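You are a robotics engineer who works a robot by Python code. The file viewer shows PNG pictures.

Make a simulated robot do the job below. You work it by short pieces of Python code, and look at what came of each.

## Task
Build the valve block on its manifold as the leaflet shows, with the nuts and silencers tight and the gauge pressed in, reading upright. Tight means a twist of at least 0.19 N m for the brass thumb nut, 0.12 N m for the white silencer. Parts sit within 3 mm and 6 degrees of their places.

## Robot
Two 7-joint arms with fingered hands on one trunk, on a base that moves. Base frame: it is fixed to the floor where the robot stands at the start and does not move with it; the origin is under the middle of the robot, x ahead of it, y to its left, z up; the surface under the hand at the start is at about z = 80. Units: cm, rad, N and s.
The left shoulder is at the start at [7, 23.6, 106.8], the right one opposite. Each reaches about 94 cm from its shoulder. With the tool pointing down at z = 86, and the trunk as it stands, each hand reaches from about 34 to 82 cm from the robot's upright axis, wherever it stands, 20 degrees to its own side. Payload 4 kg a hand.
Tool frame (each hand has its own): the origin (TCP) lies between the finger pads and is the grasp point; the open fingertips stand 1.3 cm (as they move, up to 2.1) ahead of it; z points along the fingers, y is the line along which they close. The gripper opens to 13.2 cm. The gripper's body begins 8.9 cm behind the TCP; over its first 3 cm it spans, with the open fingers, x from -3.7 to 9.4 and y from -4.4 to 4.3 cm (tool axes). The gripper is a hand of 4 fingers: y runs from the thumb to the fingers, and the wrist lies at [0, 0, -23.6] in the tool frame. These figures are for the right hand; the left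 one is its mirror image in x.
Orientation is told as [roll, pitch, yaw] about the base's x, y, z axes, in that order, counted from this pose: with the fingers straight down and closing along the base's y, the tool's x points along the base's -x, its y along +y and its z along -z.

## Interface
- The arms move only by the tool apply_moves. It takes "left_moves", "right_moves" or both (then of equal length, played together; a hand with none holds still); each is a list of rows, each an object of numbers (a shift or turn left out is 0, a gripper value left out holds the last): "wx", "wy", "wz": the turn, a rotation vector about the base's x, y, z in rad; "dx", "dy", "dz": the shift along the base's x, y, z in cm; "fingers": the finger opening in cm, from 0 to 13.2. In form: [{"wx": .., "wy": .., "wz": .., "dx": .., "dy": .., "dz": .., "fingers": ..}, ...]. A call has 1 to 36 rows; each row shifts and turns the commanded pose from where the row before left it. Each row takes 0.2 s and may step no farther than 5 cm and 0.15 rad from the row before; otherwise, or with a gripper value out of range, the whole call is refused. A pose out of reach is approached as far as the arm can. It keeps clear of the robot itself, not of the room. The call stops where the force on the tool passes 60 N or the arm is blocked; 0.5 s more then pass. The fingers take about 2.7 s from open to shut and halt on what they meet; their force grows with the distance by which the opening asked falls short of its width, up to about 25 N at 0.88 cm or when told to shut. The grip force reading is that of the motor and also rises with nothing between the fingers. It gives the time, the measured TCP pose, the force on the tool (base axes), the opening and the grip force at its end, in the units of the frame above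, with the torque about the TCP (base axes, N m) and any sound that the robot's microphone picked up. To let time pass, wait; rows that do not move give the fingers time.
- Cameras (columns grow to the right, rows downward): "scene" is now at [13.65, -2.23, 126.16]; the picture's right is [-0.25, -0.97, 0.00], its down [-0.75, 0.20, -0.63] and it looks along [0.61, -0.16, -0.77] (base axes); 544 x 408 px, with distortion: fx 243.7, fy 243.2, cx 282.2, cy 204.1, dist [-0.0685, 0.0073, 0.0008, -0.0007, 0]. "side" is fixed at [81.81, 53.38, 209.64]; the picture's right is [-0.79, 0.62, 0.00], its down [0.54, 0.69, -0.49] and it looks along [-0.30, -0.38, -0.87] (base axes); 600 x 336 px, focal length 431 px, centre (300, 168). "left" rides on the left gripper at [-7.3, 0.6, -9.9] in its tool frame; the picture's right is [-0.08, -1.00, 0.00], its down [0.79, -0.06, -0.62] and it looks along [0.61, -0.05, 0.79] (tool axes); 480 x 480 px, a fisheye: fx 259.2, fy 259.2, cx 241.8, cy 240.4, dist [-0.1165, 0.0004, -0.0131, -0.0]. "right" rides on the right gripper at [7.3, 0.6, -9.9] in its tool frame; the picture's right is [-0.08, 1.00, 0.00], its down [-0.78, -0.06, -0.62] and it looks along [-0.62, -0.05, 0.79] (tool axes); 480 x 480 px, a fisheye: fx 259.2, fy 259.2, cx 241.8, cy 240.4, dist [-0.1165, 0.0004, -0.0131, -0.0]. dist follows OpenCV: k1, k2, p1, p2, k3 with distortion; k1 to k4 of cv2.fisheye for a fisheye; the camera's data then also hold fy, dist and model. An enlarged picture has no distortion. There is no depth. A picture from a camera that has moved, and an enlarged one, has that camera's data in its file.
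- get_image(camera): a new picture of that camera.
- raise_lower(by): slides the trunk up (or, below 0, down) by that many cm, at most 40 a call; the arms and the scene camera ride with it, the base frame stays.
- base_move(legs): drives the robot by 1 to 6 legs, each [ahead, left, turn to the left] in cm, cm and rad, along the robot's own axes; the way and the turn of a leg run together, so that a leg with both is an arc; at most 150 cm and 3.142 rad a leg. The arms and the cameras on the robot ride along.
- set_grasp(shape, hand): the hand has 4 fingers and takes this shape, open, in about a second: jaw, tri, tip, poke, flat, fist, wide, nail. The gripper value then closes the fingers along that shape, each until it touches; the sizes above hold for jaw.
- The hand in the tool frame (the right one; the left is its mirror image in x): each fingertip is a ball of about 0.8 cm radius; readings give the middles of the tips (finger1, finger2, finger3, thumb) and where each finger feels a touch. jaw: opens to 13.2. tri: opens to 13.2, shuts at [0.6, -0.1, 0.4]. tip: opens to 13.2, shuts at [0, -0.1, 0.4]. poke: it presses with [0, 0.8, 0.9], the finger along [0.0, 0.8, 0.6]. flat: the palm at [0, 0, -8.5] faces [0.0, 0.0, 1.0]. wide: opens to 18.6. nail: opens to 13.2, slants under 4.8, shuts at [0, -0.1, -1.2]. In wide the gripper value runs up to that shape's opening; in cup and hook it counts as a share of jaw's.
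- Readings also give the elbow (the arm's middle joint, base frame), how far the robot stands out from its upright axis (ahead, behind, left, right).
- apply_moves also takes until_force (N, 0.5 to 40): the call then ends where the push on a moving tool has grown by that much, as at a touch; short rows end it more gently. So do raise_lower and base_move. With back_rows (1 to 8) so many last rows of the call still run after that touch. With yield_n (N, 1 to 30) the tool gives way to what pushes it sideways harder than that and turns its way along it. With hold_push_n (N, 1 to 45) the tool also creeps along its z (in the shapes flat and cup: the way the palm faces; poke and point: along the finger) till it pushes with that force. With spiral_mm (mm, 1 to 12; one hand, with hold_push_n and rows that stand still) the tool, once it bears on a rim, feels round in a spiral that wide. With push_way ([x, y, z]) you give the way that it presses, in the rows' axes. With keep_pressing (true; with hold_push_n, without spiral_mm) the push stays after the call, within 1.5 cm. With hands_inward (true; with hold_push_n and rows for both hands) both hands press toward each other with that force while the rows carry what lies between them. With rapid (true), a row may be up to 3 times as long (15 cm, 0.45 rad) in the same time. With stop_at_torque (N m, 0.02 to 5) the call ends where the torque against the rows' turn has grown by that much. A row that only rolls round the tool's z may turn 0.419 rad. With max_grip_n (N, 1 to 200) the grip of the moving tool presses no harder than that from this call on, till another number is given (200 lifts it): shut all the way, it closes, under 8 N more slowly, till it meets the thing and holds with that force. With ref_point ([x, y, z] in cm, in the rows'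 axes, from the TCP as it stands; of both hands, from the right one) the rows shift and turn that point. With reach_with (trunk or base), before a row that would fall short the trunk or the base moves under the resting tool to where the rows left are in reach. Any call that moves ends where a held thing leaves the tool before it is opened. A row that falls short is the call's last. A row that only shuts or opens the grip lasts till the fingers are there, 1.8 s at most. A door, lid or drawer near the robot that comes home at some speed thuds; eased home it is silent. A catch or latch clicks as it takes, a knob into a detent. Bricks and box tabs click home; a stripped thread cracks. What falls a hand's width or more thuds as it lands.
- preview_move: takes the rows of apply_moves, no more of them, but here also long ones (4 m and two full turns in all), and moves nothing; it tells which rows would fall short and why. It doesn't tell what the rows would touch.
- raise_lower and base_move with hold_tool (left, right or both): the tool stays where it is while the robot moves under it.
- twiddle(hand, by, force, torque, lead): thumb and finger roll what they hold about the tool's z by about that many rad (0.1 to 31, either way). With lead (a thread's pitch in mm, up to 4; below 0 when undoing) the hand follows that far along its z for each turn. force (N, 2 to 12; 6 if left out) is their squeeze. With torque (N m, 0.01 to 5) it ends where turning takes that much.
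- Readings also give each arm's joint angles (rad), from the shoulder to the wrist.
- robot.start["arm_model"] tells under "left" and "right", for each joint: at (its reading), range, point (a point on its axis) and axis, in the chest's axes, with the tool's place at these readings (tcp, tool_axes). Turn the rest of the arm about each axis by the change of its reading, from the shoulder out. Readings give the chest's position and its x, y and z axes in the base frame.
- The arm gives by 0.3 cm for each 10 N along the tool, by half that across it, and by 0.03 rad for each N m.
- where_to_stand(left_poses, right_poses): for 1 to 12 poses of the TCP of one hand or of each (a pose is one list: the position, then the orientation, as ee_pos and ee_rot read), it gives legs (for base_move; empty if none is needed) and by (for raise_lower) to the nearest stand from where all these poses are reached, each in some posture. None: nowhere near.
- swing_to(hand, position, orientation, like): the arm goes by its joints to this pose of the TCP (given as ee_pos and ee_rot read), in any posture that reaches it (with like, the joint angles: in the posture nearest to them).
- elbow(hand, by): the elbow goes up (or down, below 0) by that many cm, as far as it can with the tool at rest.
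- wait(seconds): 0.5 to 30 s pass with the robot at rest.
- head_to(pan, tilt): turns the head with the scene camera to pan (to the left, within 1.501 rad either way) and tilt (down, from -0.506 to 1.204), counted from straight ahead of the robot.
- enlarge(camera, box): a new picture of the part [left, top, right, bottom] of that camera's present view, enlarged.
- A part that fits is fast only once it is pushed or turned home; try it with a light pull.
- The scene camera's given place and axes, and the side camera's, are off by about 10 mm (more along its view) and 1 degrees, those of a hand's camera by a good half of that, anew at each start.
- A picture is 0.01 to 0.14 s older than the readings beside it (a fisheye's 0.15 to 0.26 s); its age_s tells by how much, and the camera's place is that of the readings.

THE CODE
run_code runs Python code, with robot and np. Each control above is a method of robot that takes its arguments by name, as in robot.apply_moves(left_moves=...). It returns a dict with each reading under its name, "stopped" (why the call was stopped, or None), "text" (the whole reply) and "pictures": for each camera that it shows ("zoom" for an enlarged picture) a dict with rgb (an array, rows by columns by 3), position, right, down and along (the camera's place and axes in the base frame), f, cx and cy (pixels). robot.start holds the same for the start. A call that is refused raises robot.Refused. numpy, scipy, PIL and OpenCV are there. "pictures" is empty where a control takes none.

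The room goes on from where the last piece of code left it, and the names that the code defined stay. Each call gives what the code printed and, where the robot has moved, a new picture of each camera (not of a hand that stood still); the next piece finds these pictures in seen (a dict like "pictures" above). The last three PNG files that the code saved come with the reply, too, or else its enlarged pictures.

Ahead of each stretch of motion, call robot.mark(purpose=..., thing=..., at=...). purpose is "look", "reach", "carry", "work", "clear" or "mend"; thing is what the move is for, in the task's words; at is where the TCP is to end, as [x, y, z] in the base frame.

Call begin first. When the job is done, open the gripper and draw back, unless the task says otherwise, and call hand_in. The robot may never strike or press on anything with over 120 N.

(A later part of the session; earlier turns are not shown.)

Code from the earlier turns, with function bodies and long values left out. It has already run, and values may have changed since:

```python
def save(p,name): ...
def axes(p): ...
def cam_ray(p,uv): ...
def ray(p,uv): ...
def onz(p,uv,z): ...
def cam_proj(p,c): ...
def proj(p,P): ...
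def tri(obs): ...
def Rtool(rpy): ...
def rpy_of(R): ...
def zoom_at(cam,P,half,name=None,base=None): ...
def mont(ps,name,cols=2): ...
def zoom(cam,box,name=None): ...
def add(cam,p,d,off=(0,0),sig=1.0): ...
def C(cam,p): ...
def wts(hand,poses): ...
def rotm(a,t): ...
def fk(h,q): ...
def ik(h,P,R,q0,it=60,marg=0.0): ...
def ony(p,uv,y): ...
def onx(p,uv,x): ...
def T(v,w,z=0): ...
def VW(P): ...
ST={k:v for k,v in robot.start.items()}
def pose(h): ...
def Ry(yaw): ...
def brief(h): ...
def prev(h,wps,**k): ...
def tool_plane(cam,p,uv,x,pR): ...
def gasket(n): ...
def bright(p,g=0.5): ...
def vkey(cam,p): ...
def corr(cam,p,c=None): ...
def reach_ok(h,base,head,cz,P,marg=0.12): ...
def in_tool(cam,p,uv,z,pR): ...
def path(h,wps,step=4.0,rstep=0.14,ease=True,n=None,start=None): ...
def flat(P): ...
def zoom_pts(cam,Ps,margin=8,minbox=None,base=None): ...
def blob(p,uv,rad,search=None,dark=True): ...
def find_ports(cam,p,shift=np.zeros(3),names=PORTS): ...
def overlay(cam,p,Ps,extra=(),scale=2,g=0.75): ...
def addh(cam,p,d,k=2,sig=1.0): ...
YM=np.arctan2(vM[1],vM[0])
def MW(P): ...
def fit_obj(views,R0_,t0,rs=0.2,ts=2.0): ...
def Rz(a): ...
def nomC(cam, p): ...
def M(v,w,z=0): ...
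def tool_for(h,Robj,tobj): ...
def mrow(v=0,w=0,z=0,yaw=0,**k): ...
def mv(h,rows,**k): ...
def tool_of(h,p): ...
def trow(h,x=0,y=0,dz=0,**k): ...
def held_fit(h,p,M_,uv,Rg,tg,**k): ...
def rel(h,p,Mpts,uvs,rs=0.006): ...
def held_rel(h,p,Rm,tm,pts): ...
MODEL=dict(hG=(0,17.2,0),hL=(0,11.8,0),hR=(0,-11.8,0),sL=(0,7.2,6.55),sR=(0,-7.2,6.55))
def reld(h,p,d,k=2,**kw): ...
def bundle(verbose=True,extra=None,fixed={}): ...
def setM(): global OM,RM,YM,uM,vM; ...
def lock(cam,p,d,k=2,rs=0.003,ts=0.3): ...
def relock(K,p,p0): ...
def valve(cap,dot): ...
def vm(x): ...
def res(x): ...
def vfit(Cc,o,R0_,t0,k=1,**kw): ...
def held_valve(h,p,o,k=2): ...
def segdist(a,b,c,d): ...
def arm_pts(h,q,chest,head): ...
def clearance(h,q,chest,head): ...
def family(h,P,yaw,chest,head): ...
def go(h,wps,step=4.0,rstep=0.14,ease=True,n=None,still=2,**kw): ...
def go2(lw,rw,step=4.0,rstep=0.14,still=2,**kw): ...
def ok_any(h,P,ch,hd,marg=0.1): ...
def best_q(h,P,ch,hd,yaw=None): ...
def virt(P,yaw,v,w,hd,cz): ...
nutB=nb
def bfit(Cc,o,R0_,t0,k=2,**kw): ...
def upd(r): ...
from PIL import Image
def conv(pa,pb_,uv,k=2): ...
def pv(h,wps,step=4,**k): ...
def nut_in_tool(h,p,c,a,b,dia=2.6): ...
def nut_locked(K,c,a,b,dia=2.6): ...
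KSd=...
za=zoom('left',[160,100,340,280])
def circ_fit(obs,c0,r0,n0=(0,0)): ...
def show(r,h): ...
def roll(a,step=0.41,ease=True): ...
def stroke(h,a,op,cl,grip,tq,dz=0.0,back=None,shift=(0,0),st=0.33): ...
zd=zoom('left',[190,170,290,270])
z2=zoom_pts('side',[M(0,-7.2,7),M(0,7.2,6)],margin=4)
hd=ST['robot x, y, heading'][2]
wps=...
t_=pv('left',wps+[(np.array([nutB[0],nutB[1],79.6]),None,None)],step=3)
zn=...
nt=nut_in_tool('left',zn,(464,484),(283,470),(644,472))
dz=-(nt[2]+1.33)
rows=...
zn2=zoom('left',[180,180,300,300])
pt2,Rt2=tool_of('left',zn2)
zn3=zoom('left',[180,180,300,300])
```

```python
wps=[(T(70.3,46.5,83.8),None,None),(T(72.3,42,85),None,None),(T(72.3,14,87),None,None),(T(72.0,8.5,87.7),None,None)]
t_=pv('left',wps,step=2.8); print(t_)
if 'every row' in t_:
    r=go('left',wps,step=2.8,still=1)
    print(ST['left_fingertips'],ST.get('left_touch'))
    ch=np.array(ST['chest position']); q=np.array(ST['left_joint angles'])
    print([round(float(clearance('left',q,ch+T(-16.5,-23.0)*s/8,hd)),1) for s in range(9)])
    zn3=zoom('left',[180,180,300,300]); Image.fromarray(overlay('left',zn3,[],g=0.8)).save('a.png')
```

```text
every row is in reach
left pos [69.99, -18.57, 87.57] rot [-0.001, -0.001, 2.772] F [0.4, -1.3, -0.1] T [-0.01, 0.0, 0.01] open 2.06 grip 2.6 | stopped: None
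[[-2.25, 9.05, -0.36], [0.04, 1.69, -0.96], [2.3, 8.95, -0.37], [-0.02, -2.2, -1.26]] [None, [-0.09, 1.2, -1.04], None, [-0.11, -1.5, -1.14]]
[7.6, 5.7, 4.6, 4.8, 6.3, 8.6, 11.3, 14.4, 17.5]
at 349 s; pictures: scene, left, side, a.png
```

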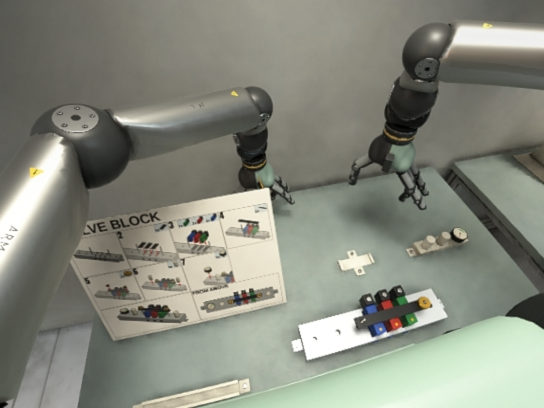

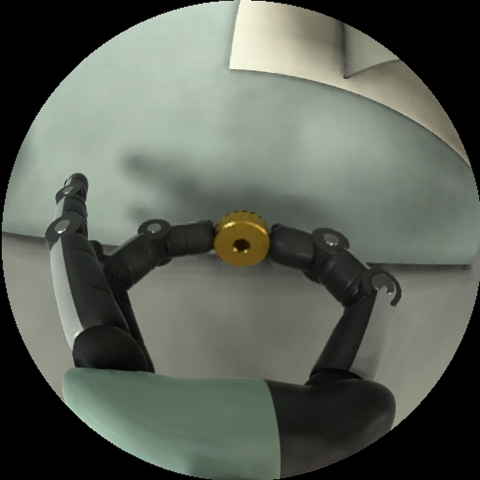

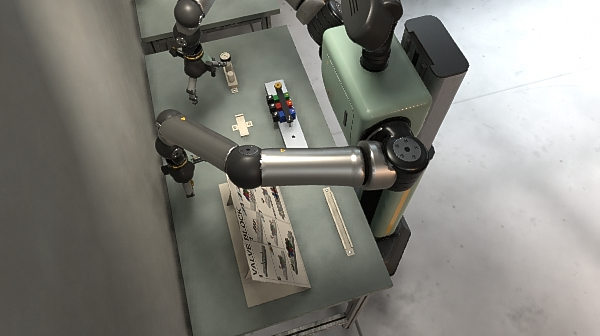

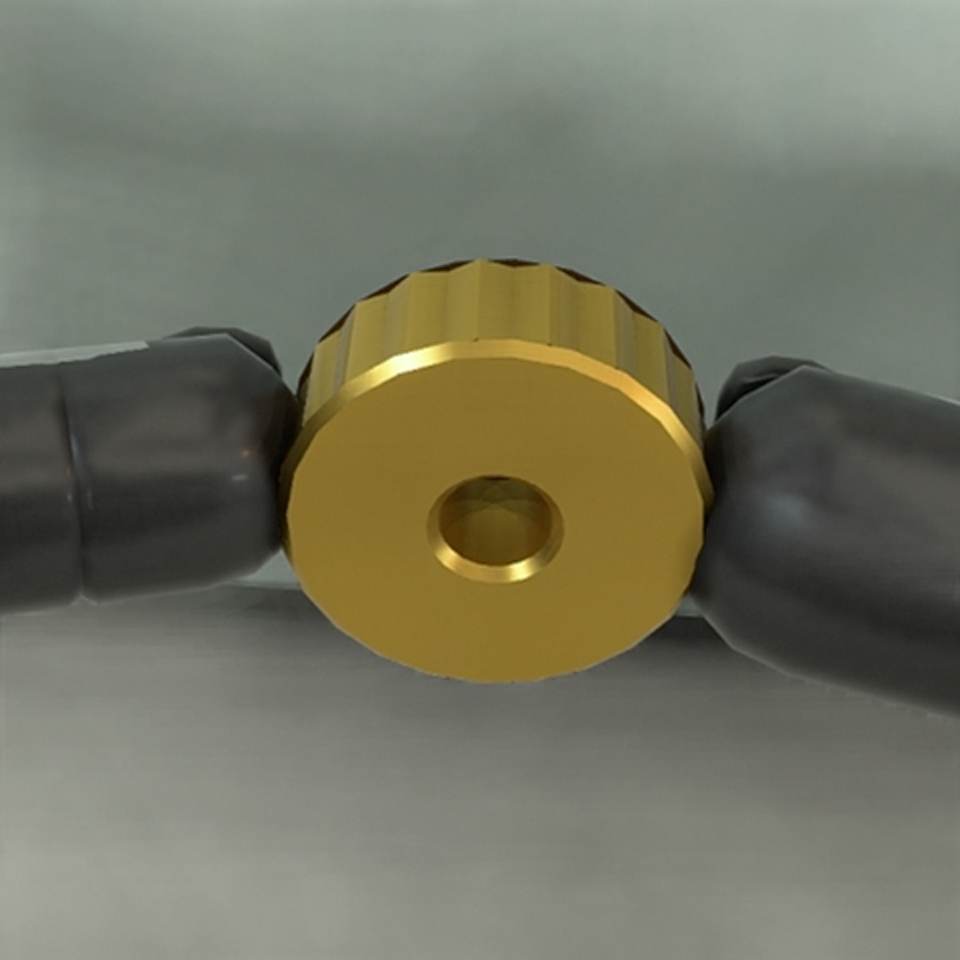

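```python
def reach_ok(h,P,yaw,stand,zc=122.5,marg=0.05):
    chs=T(stand[0]+0.6,stand[1],zc); Rc=Rz(YM).T
    for q0 in ([np.array(ST[h+'_joint angles'])]+[np.array([1.8,0.0,-1.9,1.9,-1.2,0.1,j]) for j in (-2,0,2)]):
        q,ok=ik(h,Rc@(P-chs),Rc@Ry(yaw),q0,marg=marg)
        if ok: return q.round(2)
    return None
for stand in ((-3.5,-9.5),(-4.5,-8),(-5,-6.5)):
    print(stand)
    for h,nm,P,yaw in (('left','sR',M(0,-7.2,6),1.2),('left','sL',M(0,7.2,6),1.2),('right','hG',M(0,17.2,3),2.0),('right','hG hi',M(0,17.2,12),2.0),('right','hL',M(0,11.8,3),2.0),('right','hL hi',M(0,11.8,12),2.0),('right','hR',M(0,-11.8,3),2.0),('right','gauge',np.array([29.5,-60.5,84]),2.0)):
        print('  ',h,nm,reach_ok(h,P,yaw,stand))
```

```text
(-3.5, -9.5)
   left sR [ 1.89 -0.19 -1.95  1.75 -1.09  0.24  0.36]
   left sL [ 1.91  0.21 -2.01  2.12 -1.09  0.1   0.3 ]
   right hG [ 1.81 -0.22 -1.97  1.69 -1.1   0.18 -0.47]
   right hG hi [ 2.   -0.17 -1.86  1.76 -1.14  0.35 -0.43]
   right hL [ 1.82 -0.07 -1.98  1.86 -1.09  0.12 -0.47]
   right hL hi [ 2.01 -0.02 -1.87  1.92 -1.13  0.31 -0.42]
   right hR [ 1.9   0.61 -2.18  2.28 -1.08 -0.05 -0.79]
   right gauge [ 1.91  0.86 -2.34  1.68 -1.05  0.17 -1.59]
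(-4.5, -8)
   left sR [ 1.89 -0.23 -1.96  1.67 -1.08  0.27  0.34]
   left sL [ 1.91  0.16 -2.01  2.06 -1.09  0.13  0.28]
   right hG [ 1.81 -0.17 -1.98  1.71 -1.1   0.17 -0.49]
   right hG hi [ 2.   -0.13 -1.87  1.78 -1.14  0.35 -0.46]
   right hL [ 1.82 -0.03 -2.    1.87 -1.09  0.12 -0.5 ]
   right hL hi [ 2.01  0.02 -1.88  1.93 -1.13  0.3  -0.46]
   right hR [ 1.91  0.65 -2.2   2.26 -1.08 -0.04 -0.86]
   right gauge [ 1.9   0.86 -2.34  1.62 -1.05  0.19 -1.64]
(-5, -6.5)
   left sR [ 1.89 -0.27 -1.96  1.6  -1.08  0.3   0.32]
   left sL [ 1.91  0.12 -2.    2.01 -1.08  0.14  0.28]
   right hG [ 1.81 -0.13 -1.98  1.75 -1.09  0.16 -0.51]
   right hG hi [ 2.   -0.09 -1.88  1.81 -1.14  0.34 -0.47]
   right hL [ 1.82  0.01 -2.    1.89 -1.09  0.11 -0.52]
   right hL hi [ 2.01  0.06 -1.9   1.96 -1.13  0.3  -0.48]
   right hR [ 1.92  0.69 -2.22  2.25 -1.08 -0.04 -0.91]
   right gauge [ 1.9   0.87 -2.35  1.58 -1.05  0.21 -1.69]
at 349 s; pictures: none, as the robot has not moved
```

```python
r=upd(robot.base_move(legs=[[-17.0,-22.8,0]])); brief('left')
print(VW(np.array(ST['robot x, y, heading'])),VW(pose('left')[0]),ST.get('left_touch'))
zn3=zoom('left',[180,180,300,300]); Image.fromarray(overlay('left',zn3,[],g=0.8)).save('a.png')
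zr2=zoom_pts('right',[M(0,7.2,9),M(0,7.2,0),M(0,-7.2,6)],margin=10); Image.fromarray(overlay('right',zr2,[M(*MODEL['sL'])],g=0.7)).save('b.png')
```

```text
left pos [45.56, -34.0, 87.6] rot [-0.002, -0.002, 2.765] F [-1.6, -0.4, -0.1] T [0.01, -0.03, -0.01] open 2.06 grip 3.0 | stopped: None
[-4.367 -9.574 -0.368] [ 54.827 -15.025  87.6  ] [None, [-0.09, 1.06, -1.04], None, [-0.07, -1.47, -1.22]]
at 352 s; pictures: scene, right, left, side, a.png, b.png
```

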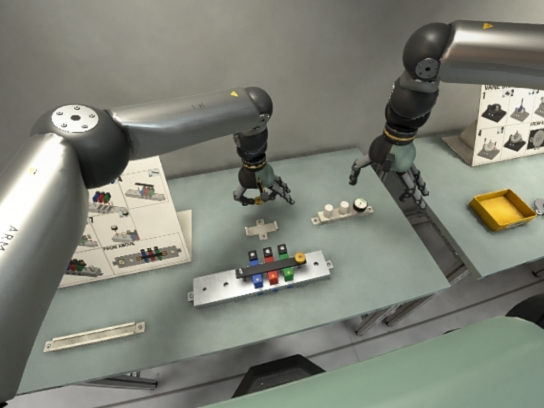

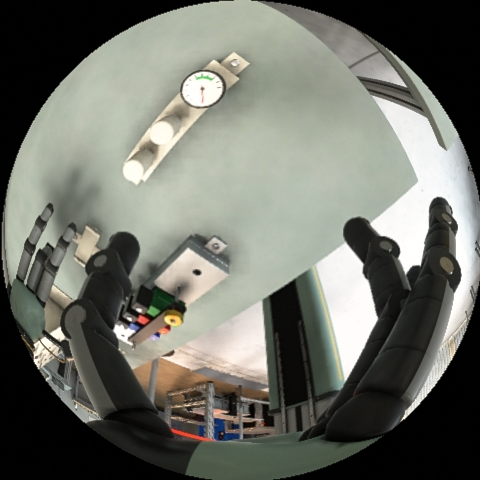

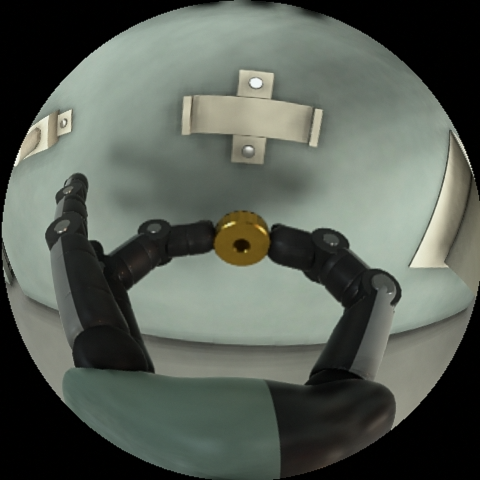

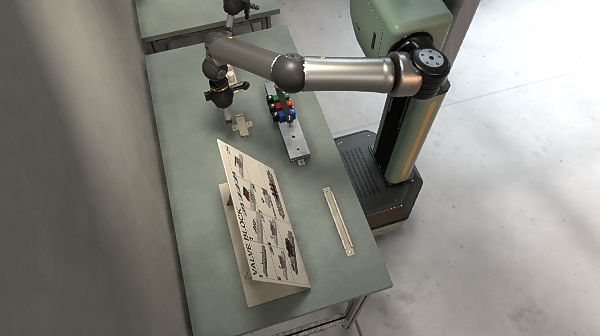

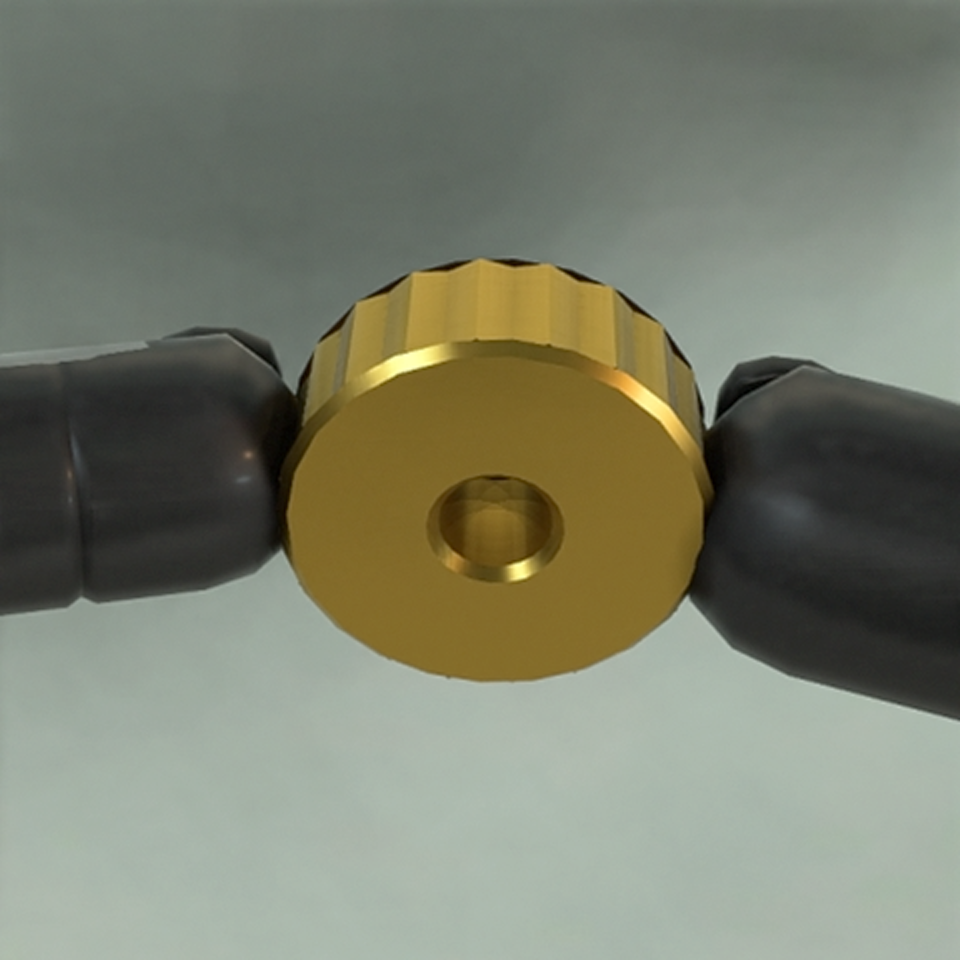

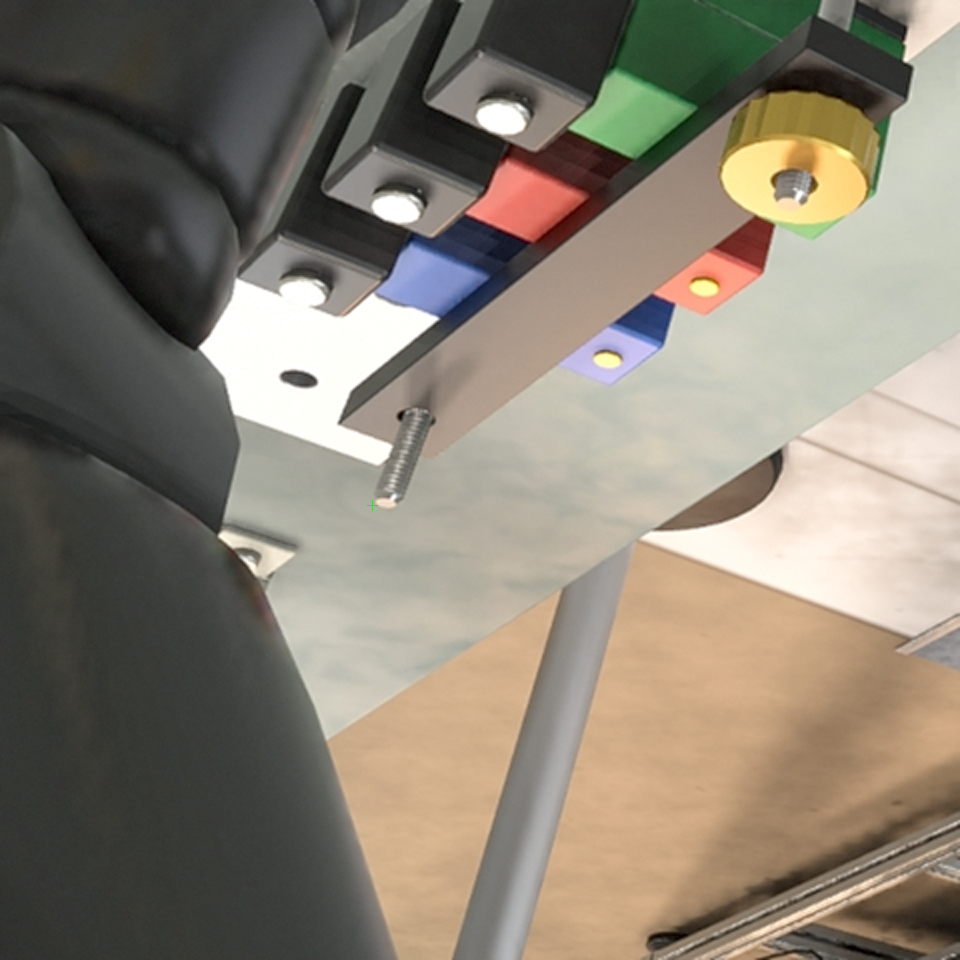

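```python
Rn=Ry(1.45); off=Rn@np.array([0.0,-0.17,0])
tg=M(-0.1,7.2,6.95)-off
wps=[(T(48,-12.3,91.3),Ry(2.3),None),(tg+T(2.0,-0.7,1.5),Ry(1.5),None),(tg+np.array([0,0,0.6]),Rn,None),(tg,None,None)]
t_=pv('left',wps,step=2.3); print(t_)
def views3(c):
    global za,zd,zr2,z2
    za=zoom('left',[160,130,340,310]); Image.fromarray(overlay('left',za,[],g=0.7)).save('a.png')
    zr2=zoom_pts('right',[M(0,7.2,9),M(0,7.2,0),M(0,-7.2,6)],margin=10); Image.fromarray(overlay('right',zr2,[],g=0.7)).save('b.png')
    z2=zoom_pts('side',[M(0,-7.2,7),M(0,7.2,6)],margin=4); Image.fromarray(overlay('side',z2,[],g=0.7)).save('c.png')
if 'every row' in t_:
    r=go('left',wps,step=2.3,still=3); print(MW(pose('left')[0]),ST.get('left_touch')); views3(0)
```

```text
every row is in reach
left pos [29.65, -19.01, 89.78] rot [0.003, 0.003, 1.456] F [0.5, -0.3, -1.2] T [0.01, 0.02, 0.0] open 2.06 grip 3.3 | stopped: None
[-0.1    7.205  6.883] [None, [-0.05, 1.13, -1.17], None, [-0.14, -1.55, -1.15]]
at 355 s; pictures: scene, left, side, a.png, b.png, c.png
```

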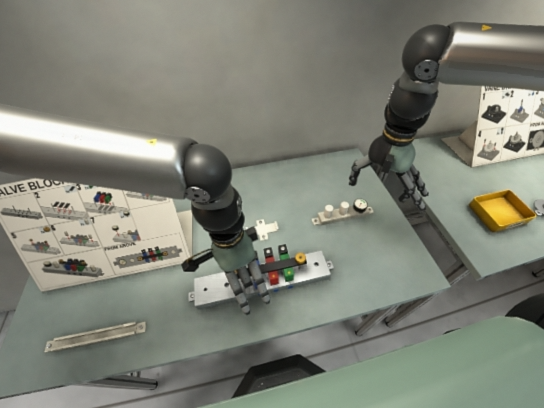

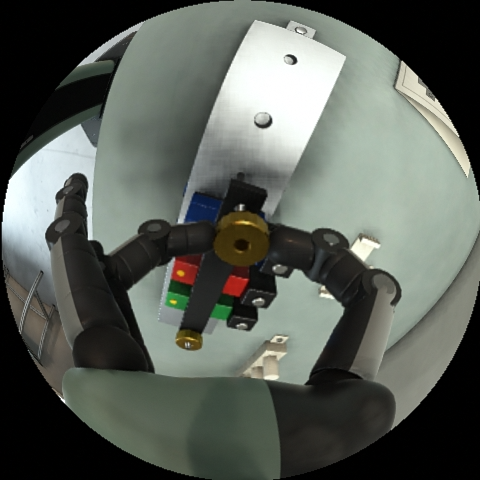

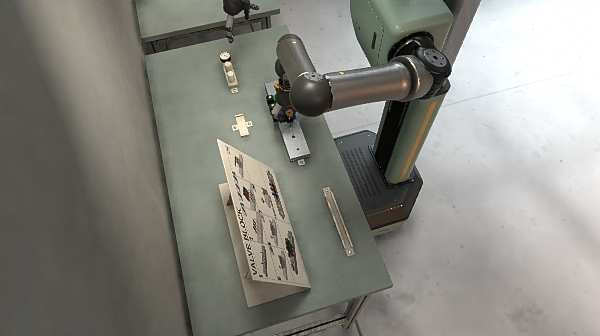

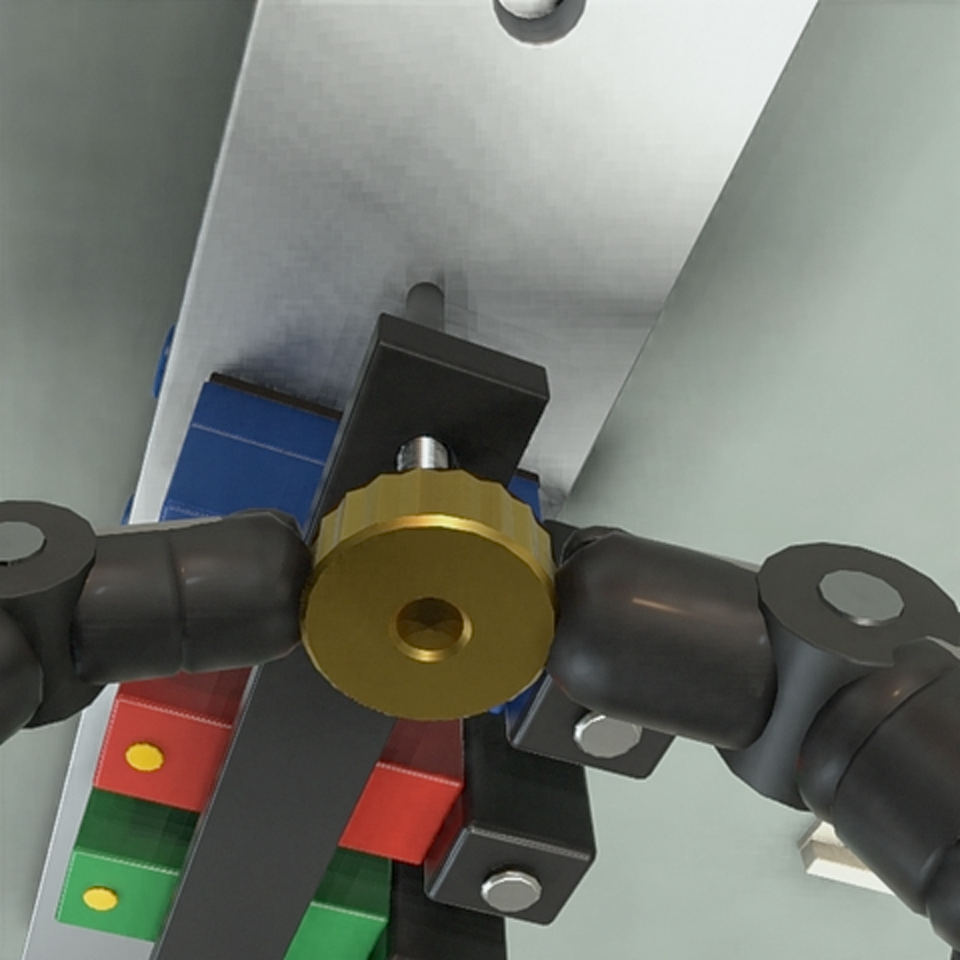

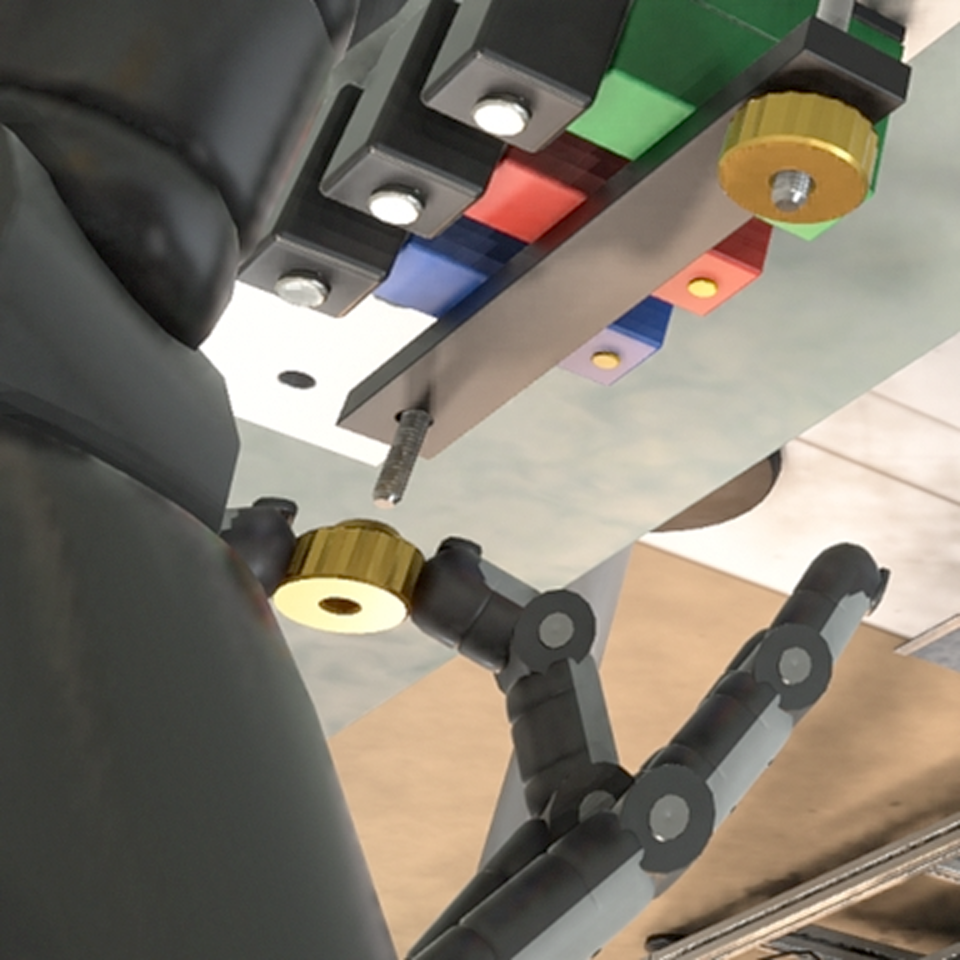

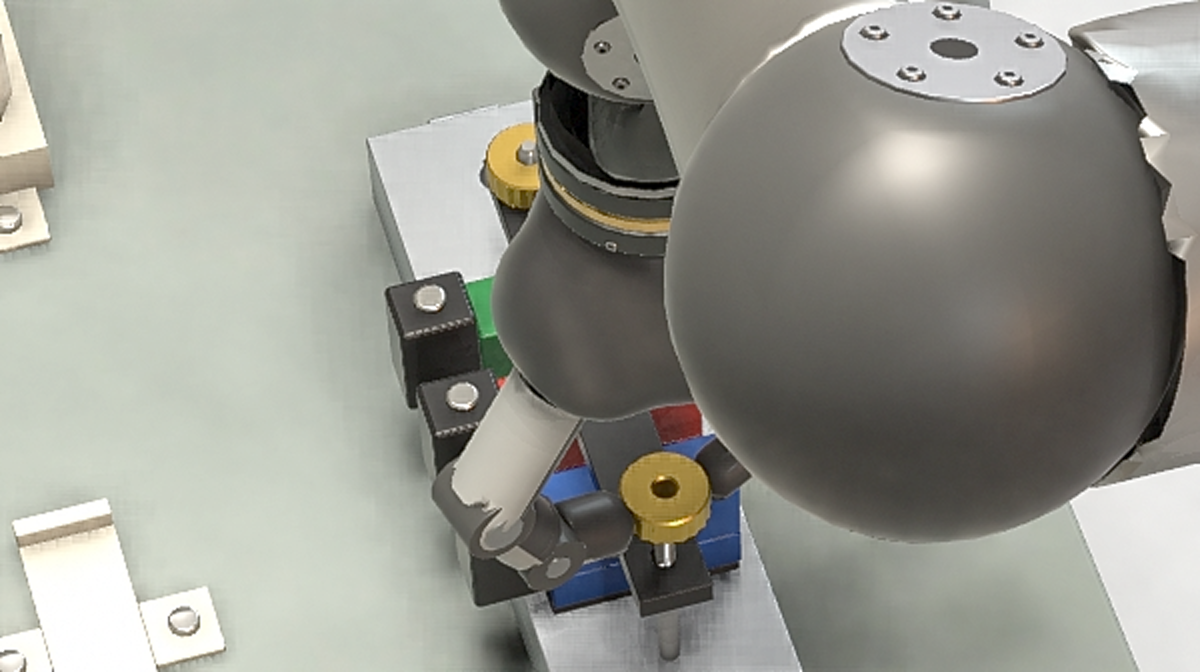

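```python
KR=lock('right',zr2,{'sL':(383,502),'sR':(788,203),'gc':(499,119),'rc':(394,208),'bc':(300,292),'rd':(702,288),'bd':(605,360),'hG':(296,380)},rs=0.01)
KL=lock('left',za,{(0,7.2,0):(426,298),'rd':(144,757),'gd':(100,898),'rc':(511,891),'bc':(606,735),'bL':(426,459)},rs=0.01)
print(proj(KR,np.array(MODEL['sL']))*2, proj(KSd,np.array(MODEL['sL']))*2,proj(KL,np.array([[0,7.2,0],[0,7.2,4.65]]))*2)
oo={'L':(KL,(431,629)),'R':(KR,(340,605)),'S':(KSd,(665,487))}
for cmb in ('LR','SR','LSR'): print(cmb,tri([(oo[k][0],np.array(oo[k][1])/2) for k in cmb]))
```

```text
right lock rms 0.79 [ 0.003 -0.     0.002  0.153 -0.006 -0.099]
left lock rms 0.93 [-0.007 -0.015  0.007 -0.204  0.054 -0.198]
[383.058 503.475] [665.097 520.39 ] [[423.69  300.923]
 [425.647 456.337]]
LR (array([-0.052,  7.502,  8.41 ]), [np.float64(0.0257819283175572), np.float64(0.0257819283175572)])
SR (array([0.011, 7.429, 8.441]), [np.float64(0.01293336233572142), np.float64(0.012933362335726667)])
LSR (array([-0.02 ,  7.454,  8.414]), [np.float64(0.06069141625651756), np.float64(0.052316495410909394), np.float64(0.020375119166574876)])
at 355 s; pictures: none, as the robot has not moved
```

```python
r=mv('left',[mrow(0.02,-0.22,-0.3),{},{},{}]); print(MW(pose('left')[0])); views3(0)
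```

```text
left pos [29.63, -19.04, 89.65] rot [0.005, 0.003, 1.456] F [0.0, 0.3, 0.3] T [0.02, 0.0, -0.02] open 2.06 grip 3.5 | stopped: None
[-0.108  7.17   6.753]
at 356 s; pictures: scene, side, a.png, b.png, c.png
```

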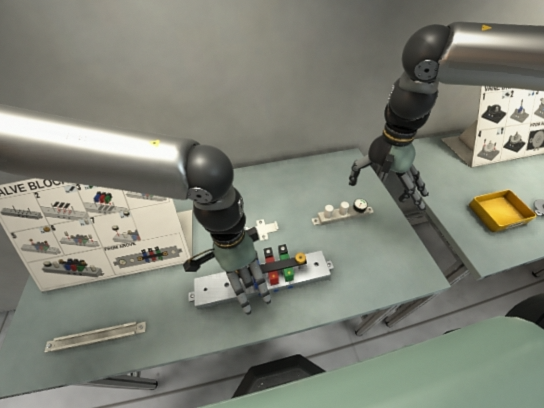

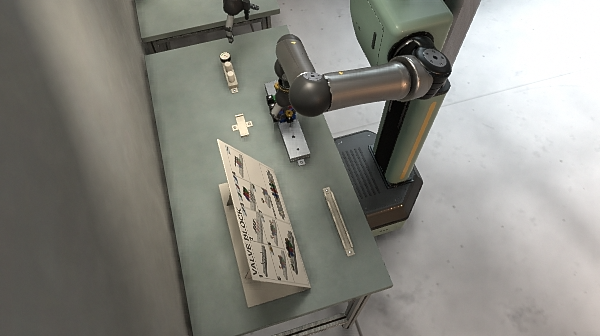

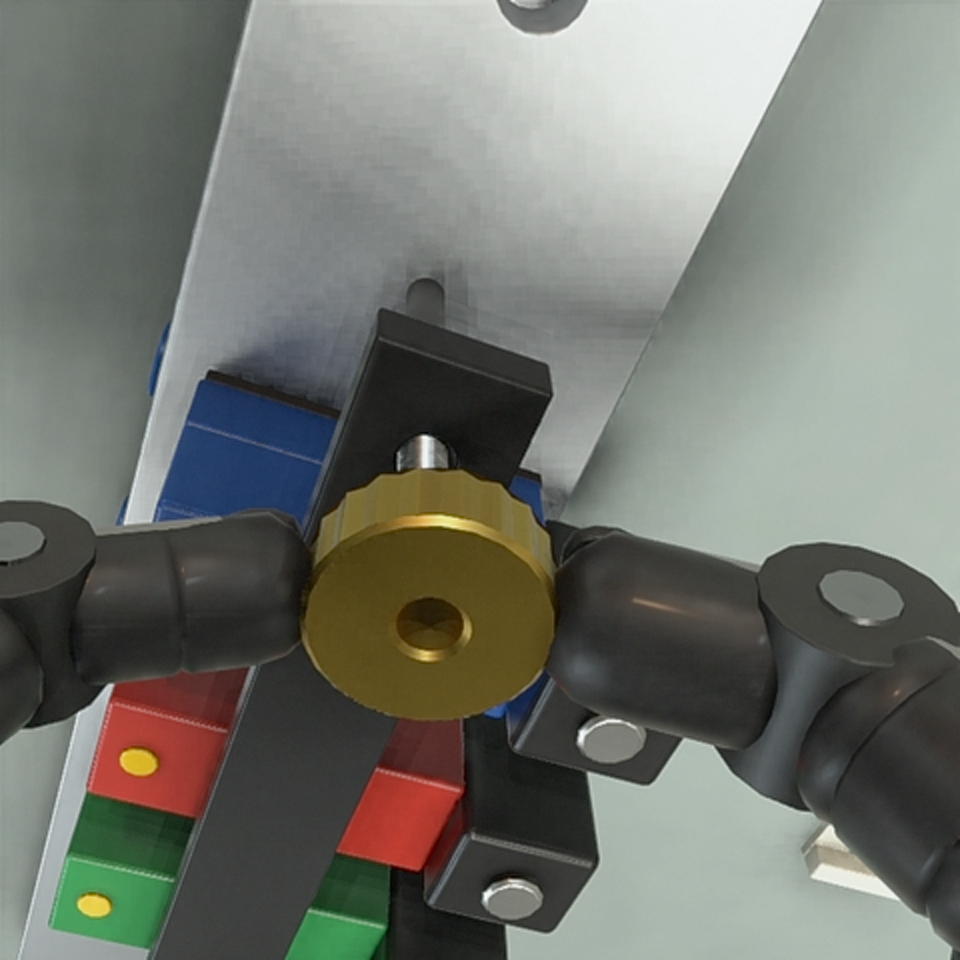

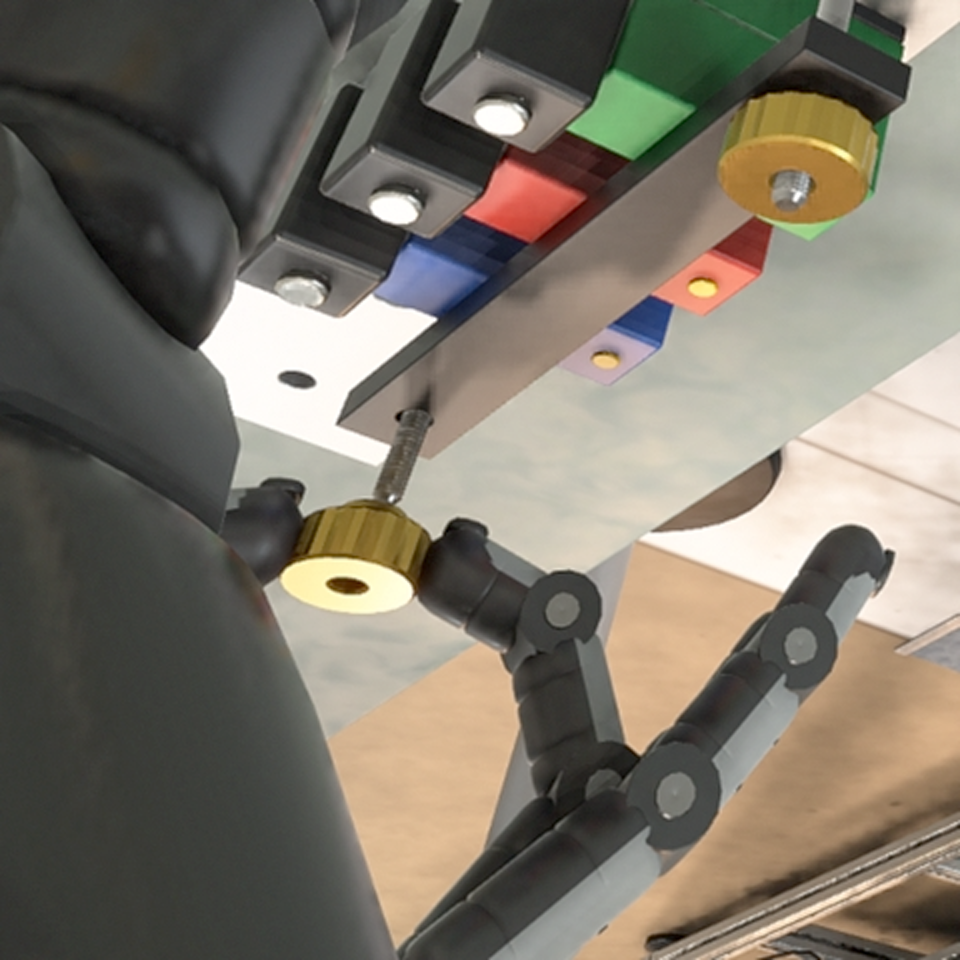

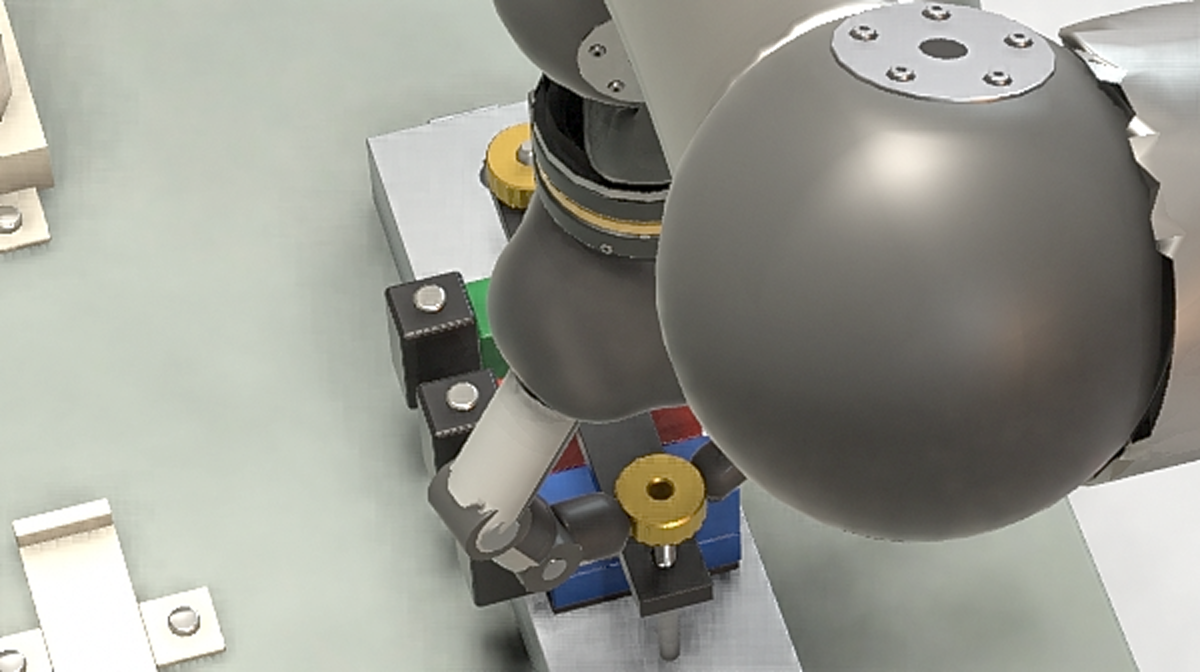

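```python
KL=lock('left',za,{(0,7.2,0):(426,296),'rd':(139,761),'gd':(94,904),'rc':(512,899),'bc':(610,740),'bL':(426,457)},rs=0.01)
oo={'L':(KL,(431,629)),'R':(KR,(347,586)),'S':(KSd,(660,489))}
for cmb in ('LR','SR','LSR'): print(cmb,tri([(oo[k][0],np.array(oo[k][1])/2) for k in cmb]))
print(proj(KR,np.array([0,7.2,8.08]))*2,proj(KSd,np.array([0,7.2,8.08]))*2,proj(KL,np.array([0,7.2,8.08]))*2)
```

```text
left lock rms 0.74 [-0.004 -0.012  0.007 -0.127 -0.081 -0.084]
LR (array([0.019, 7.316, 8.132]), [np.float64(0.021284697432241952), np.float64(0.02128469743223963)])
SR (array([0.095, 7.244, 8.158]), [np.float64(0.030582029294377214), np.float64(0.030582029294376006)])
LSR (array([0.061, 7.267, 8.13 ]), [np.float64(0.06423531500751928), np.float64(0.06593747223742398), np.float64(0.024536785843546956)])
[352.871 581.752] [663.767 488.081] [427.288 633.74 ]
at 356 s; pictures: none, as the robot has not moved
```

```python
r=mv('left',[mrow(-0.06,-0.05,-0.05)]+[mrow(0,0,-0.1)]*5+[{}],until_force=2); print(MW(pose('left')[0]),ST.get('left_touch')); views3(0)
```

```text
left pos [29.56, -19.04, 88.96] rot [0.005, 0.003, 1.456] F [0.1, 0.0, -0.7] T [0.03, -0.01, -0.02] open 2.06 grip 3.3 | stopped: None
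[-0.173  7.144  6.063] [None, [-0.11, 1.06, -1.04], None, [-0.15, -1.45, -1.17]]
at 357 s; pictures: scene, left, side, a.png, b.png, c.png
```

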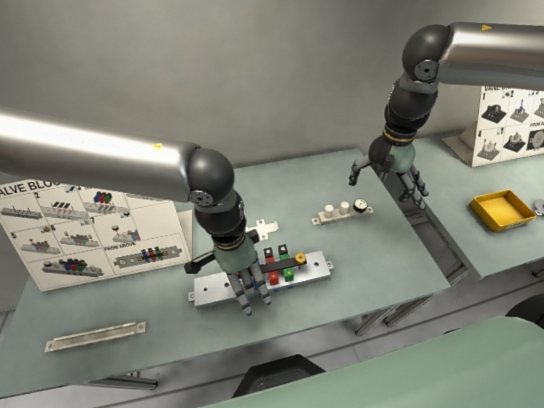

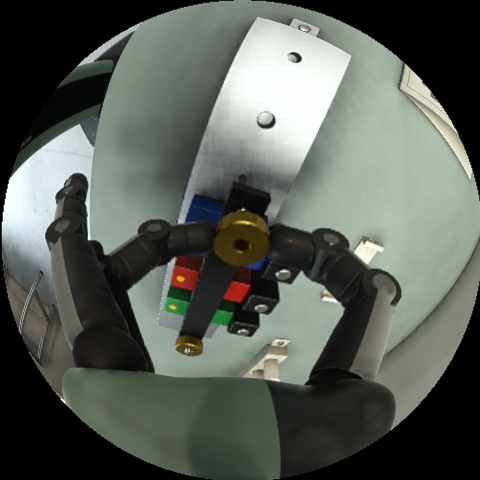

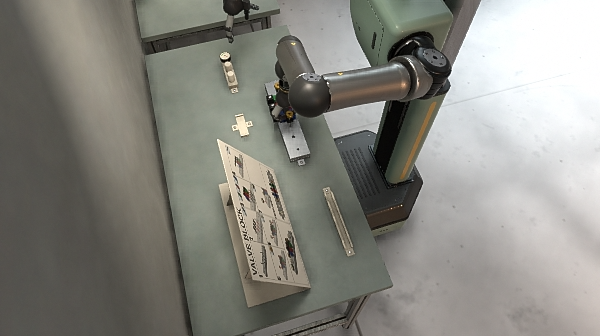

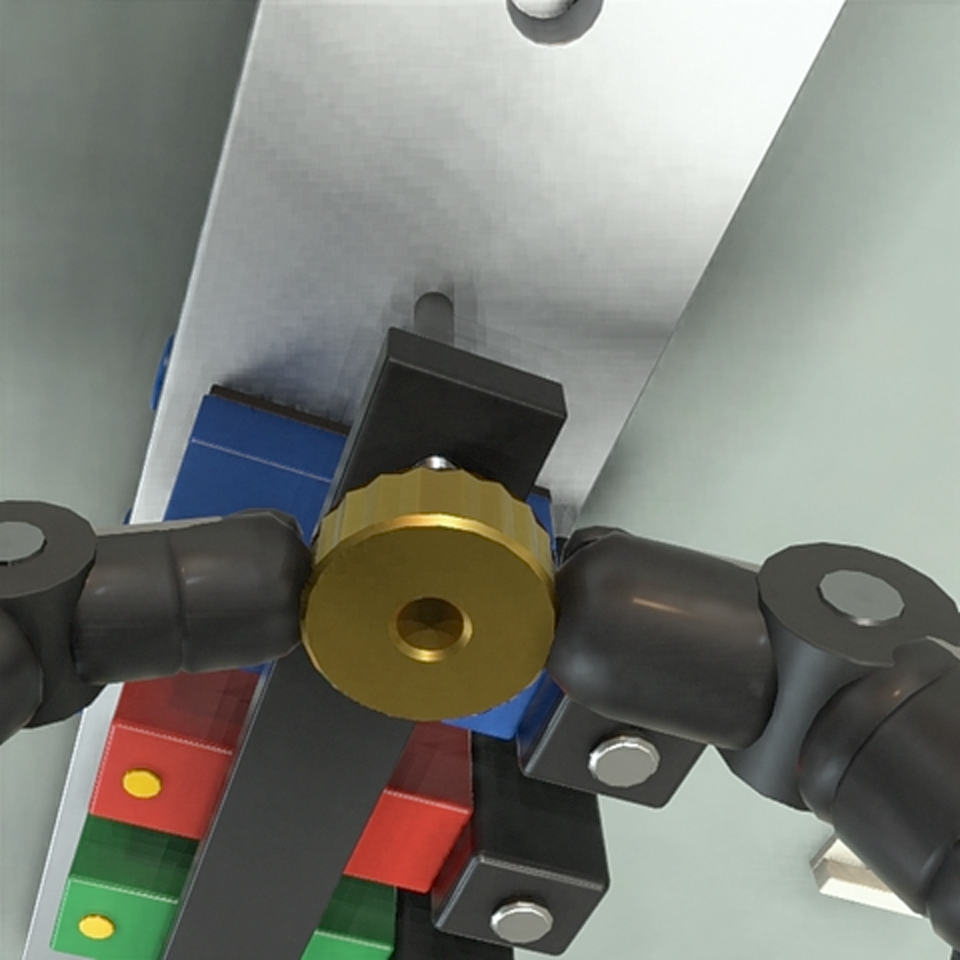

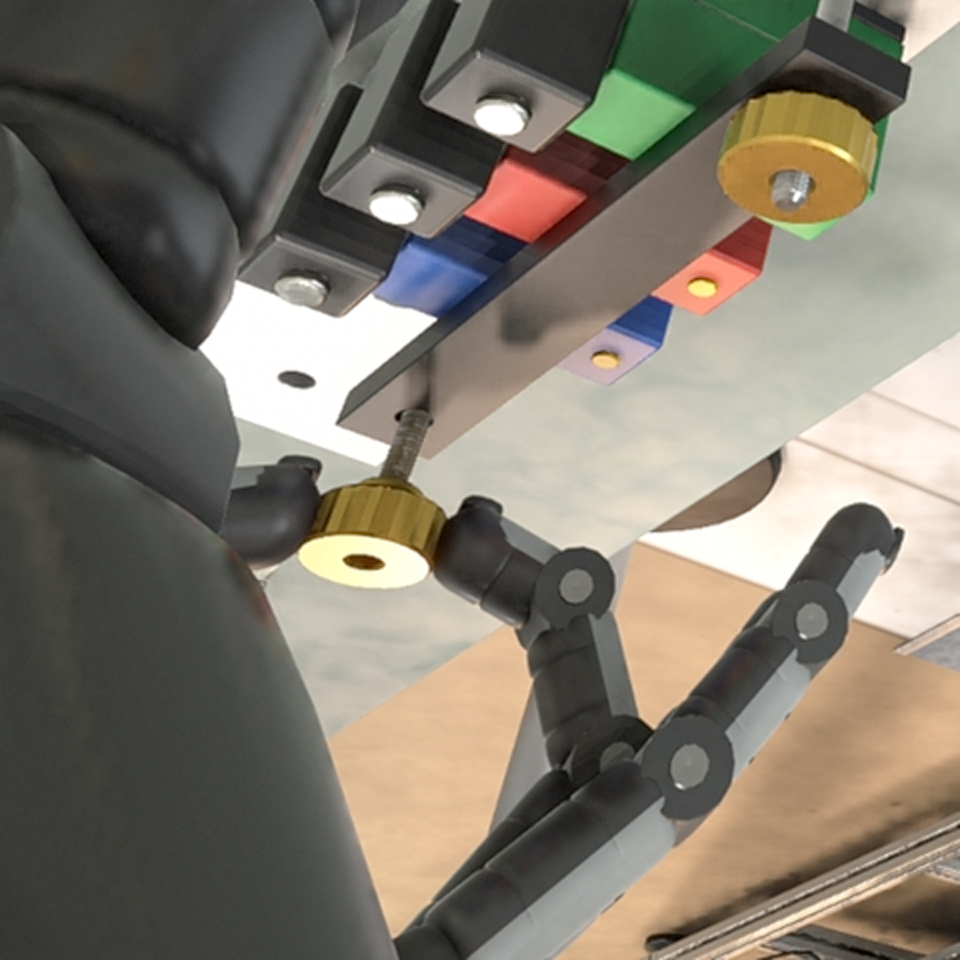

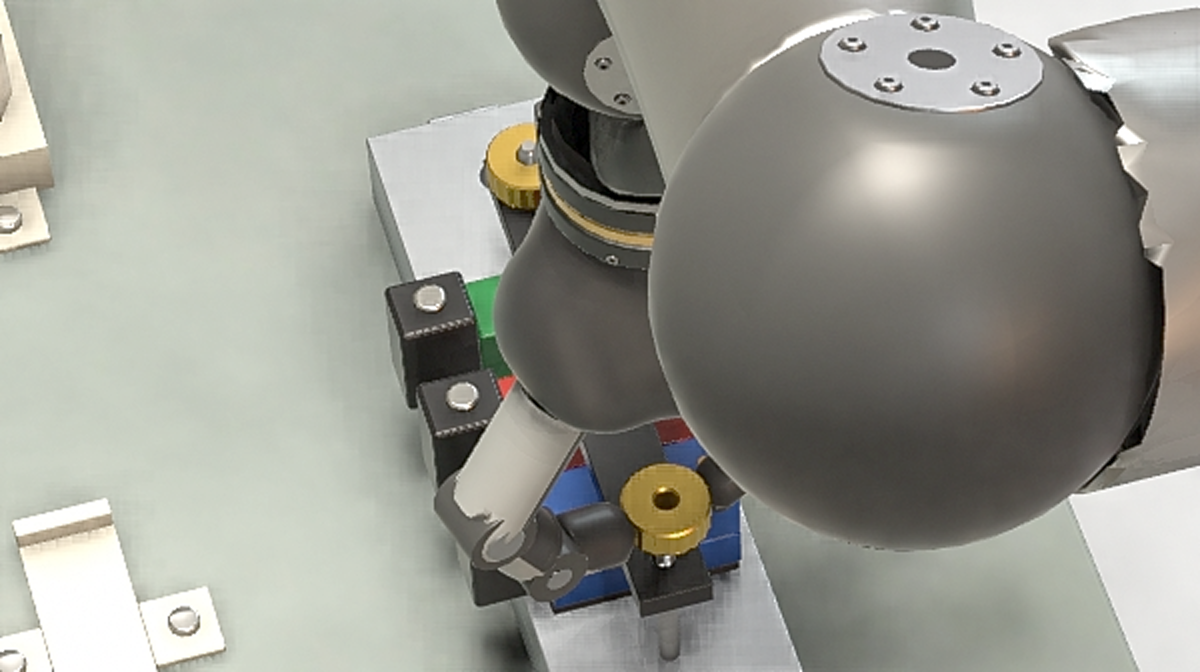

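```python
r=mv('left',[mrow(0.02,0,-0.2)]+[mrow(0,0,-0.2)]*3+[mrow(0,0,-0.1)]*5+[{}],until_force=2.2); print(MW(pose('left')[0]),ST.get('left_touch'),ST['left_fingertips'])
zd=zoom('left',[190,180,290,280]); Image.fromarray(overlay('left',zd,[],g=0.7)).save('a.png')
zr2=zoom_pts('right',[M(0,7.2,9),M(0,7.2,0),M(0,-7.2,6)],margin=10); Image.fromarray(overlay('right',zr2,[],g=0.7)).save('b.png')
```

```text
left pos [29.51, -19.09, 87.86] rot [0.005, 0.003, 1.456] F [-0.7, -1.2, -0.2] T [-0.02, -0.01, 0.0] open 2.08 grip 3.0 | stopped: stopped in row 10 (left hand): the force on the tool changed by as much as was asked; the commanded pose now lies on the row's line, as far along as the tool got
[-0.202  7.079  4.963] [None, [-0.07, 1.14, -1.07], None, [-0.09, -1.48, -1.29]] [[-2.25, 9.05, -0.36], [-0.04, 1.7, -1.1], [2.3, 8.95, -0.37], [0.05, -2.15, -1.26]]
at 360 s; pictures: scene, left, side, a.png, b.png
```

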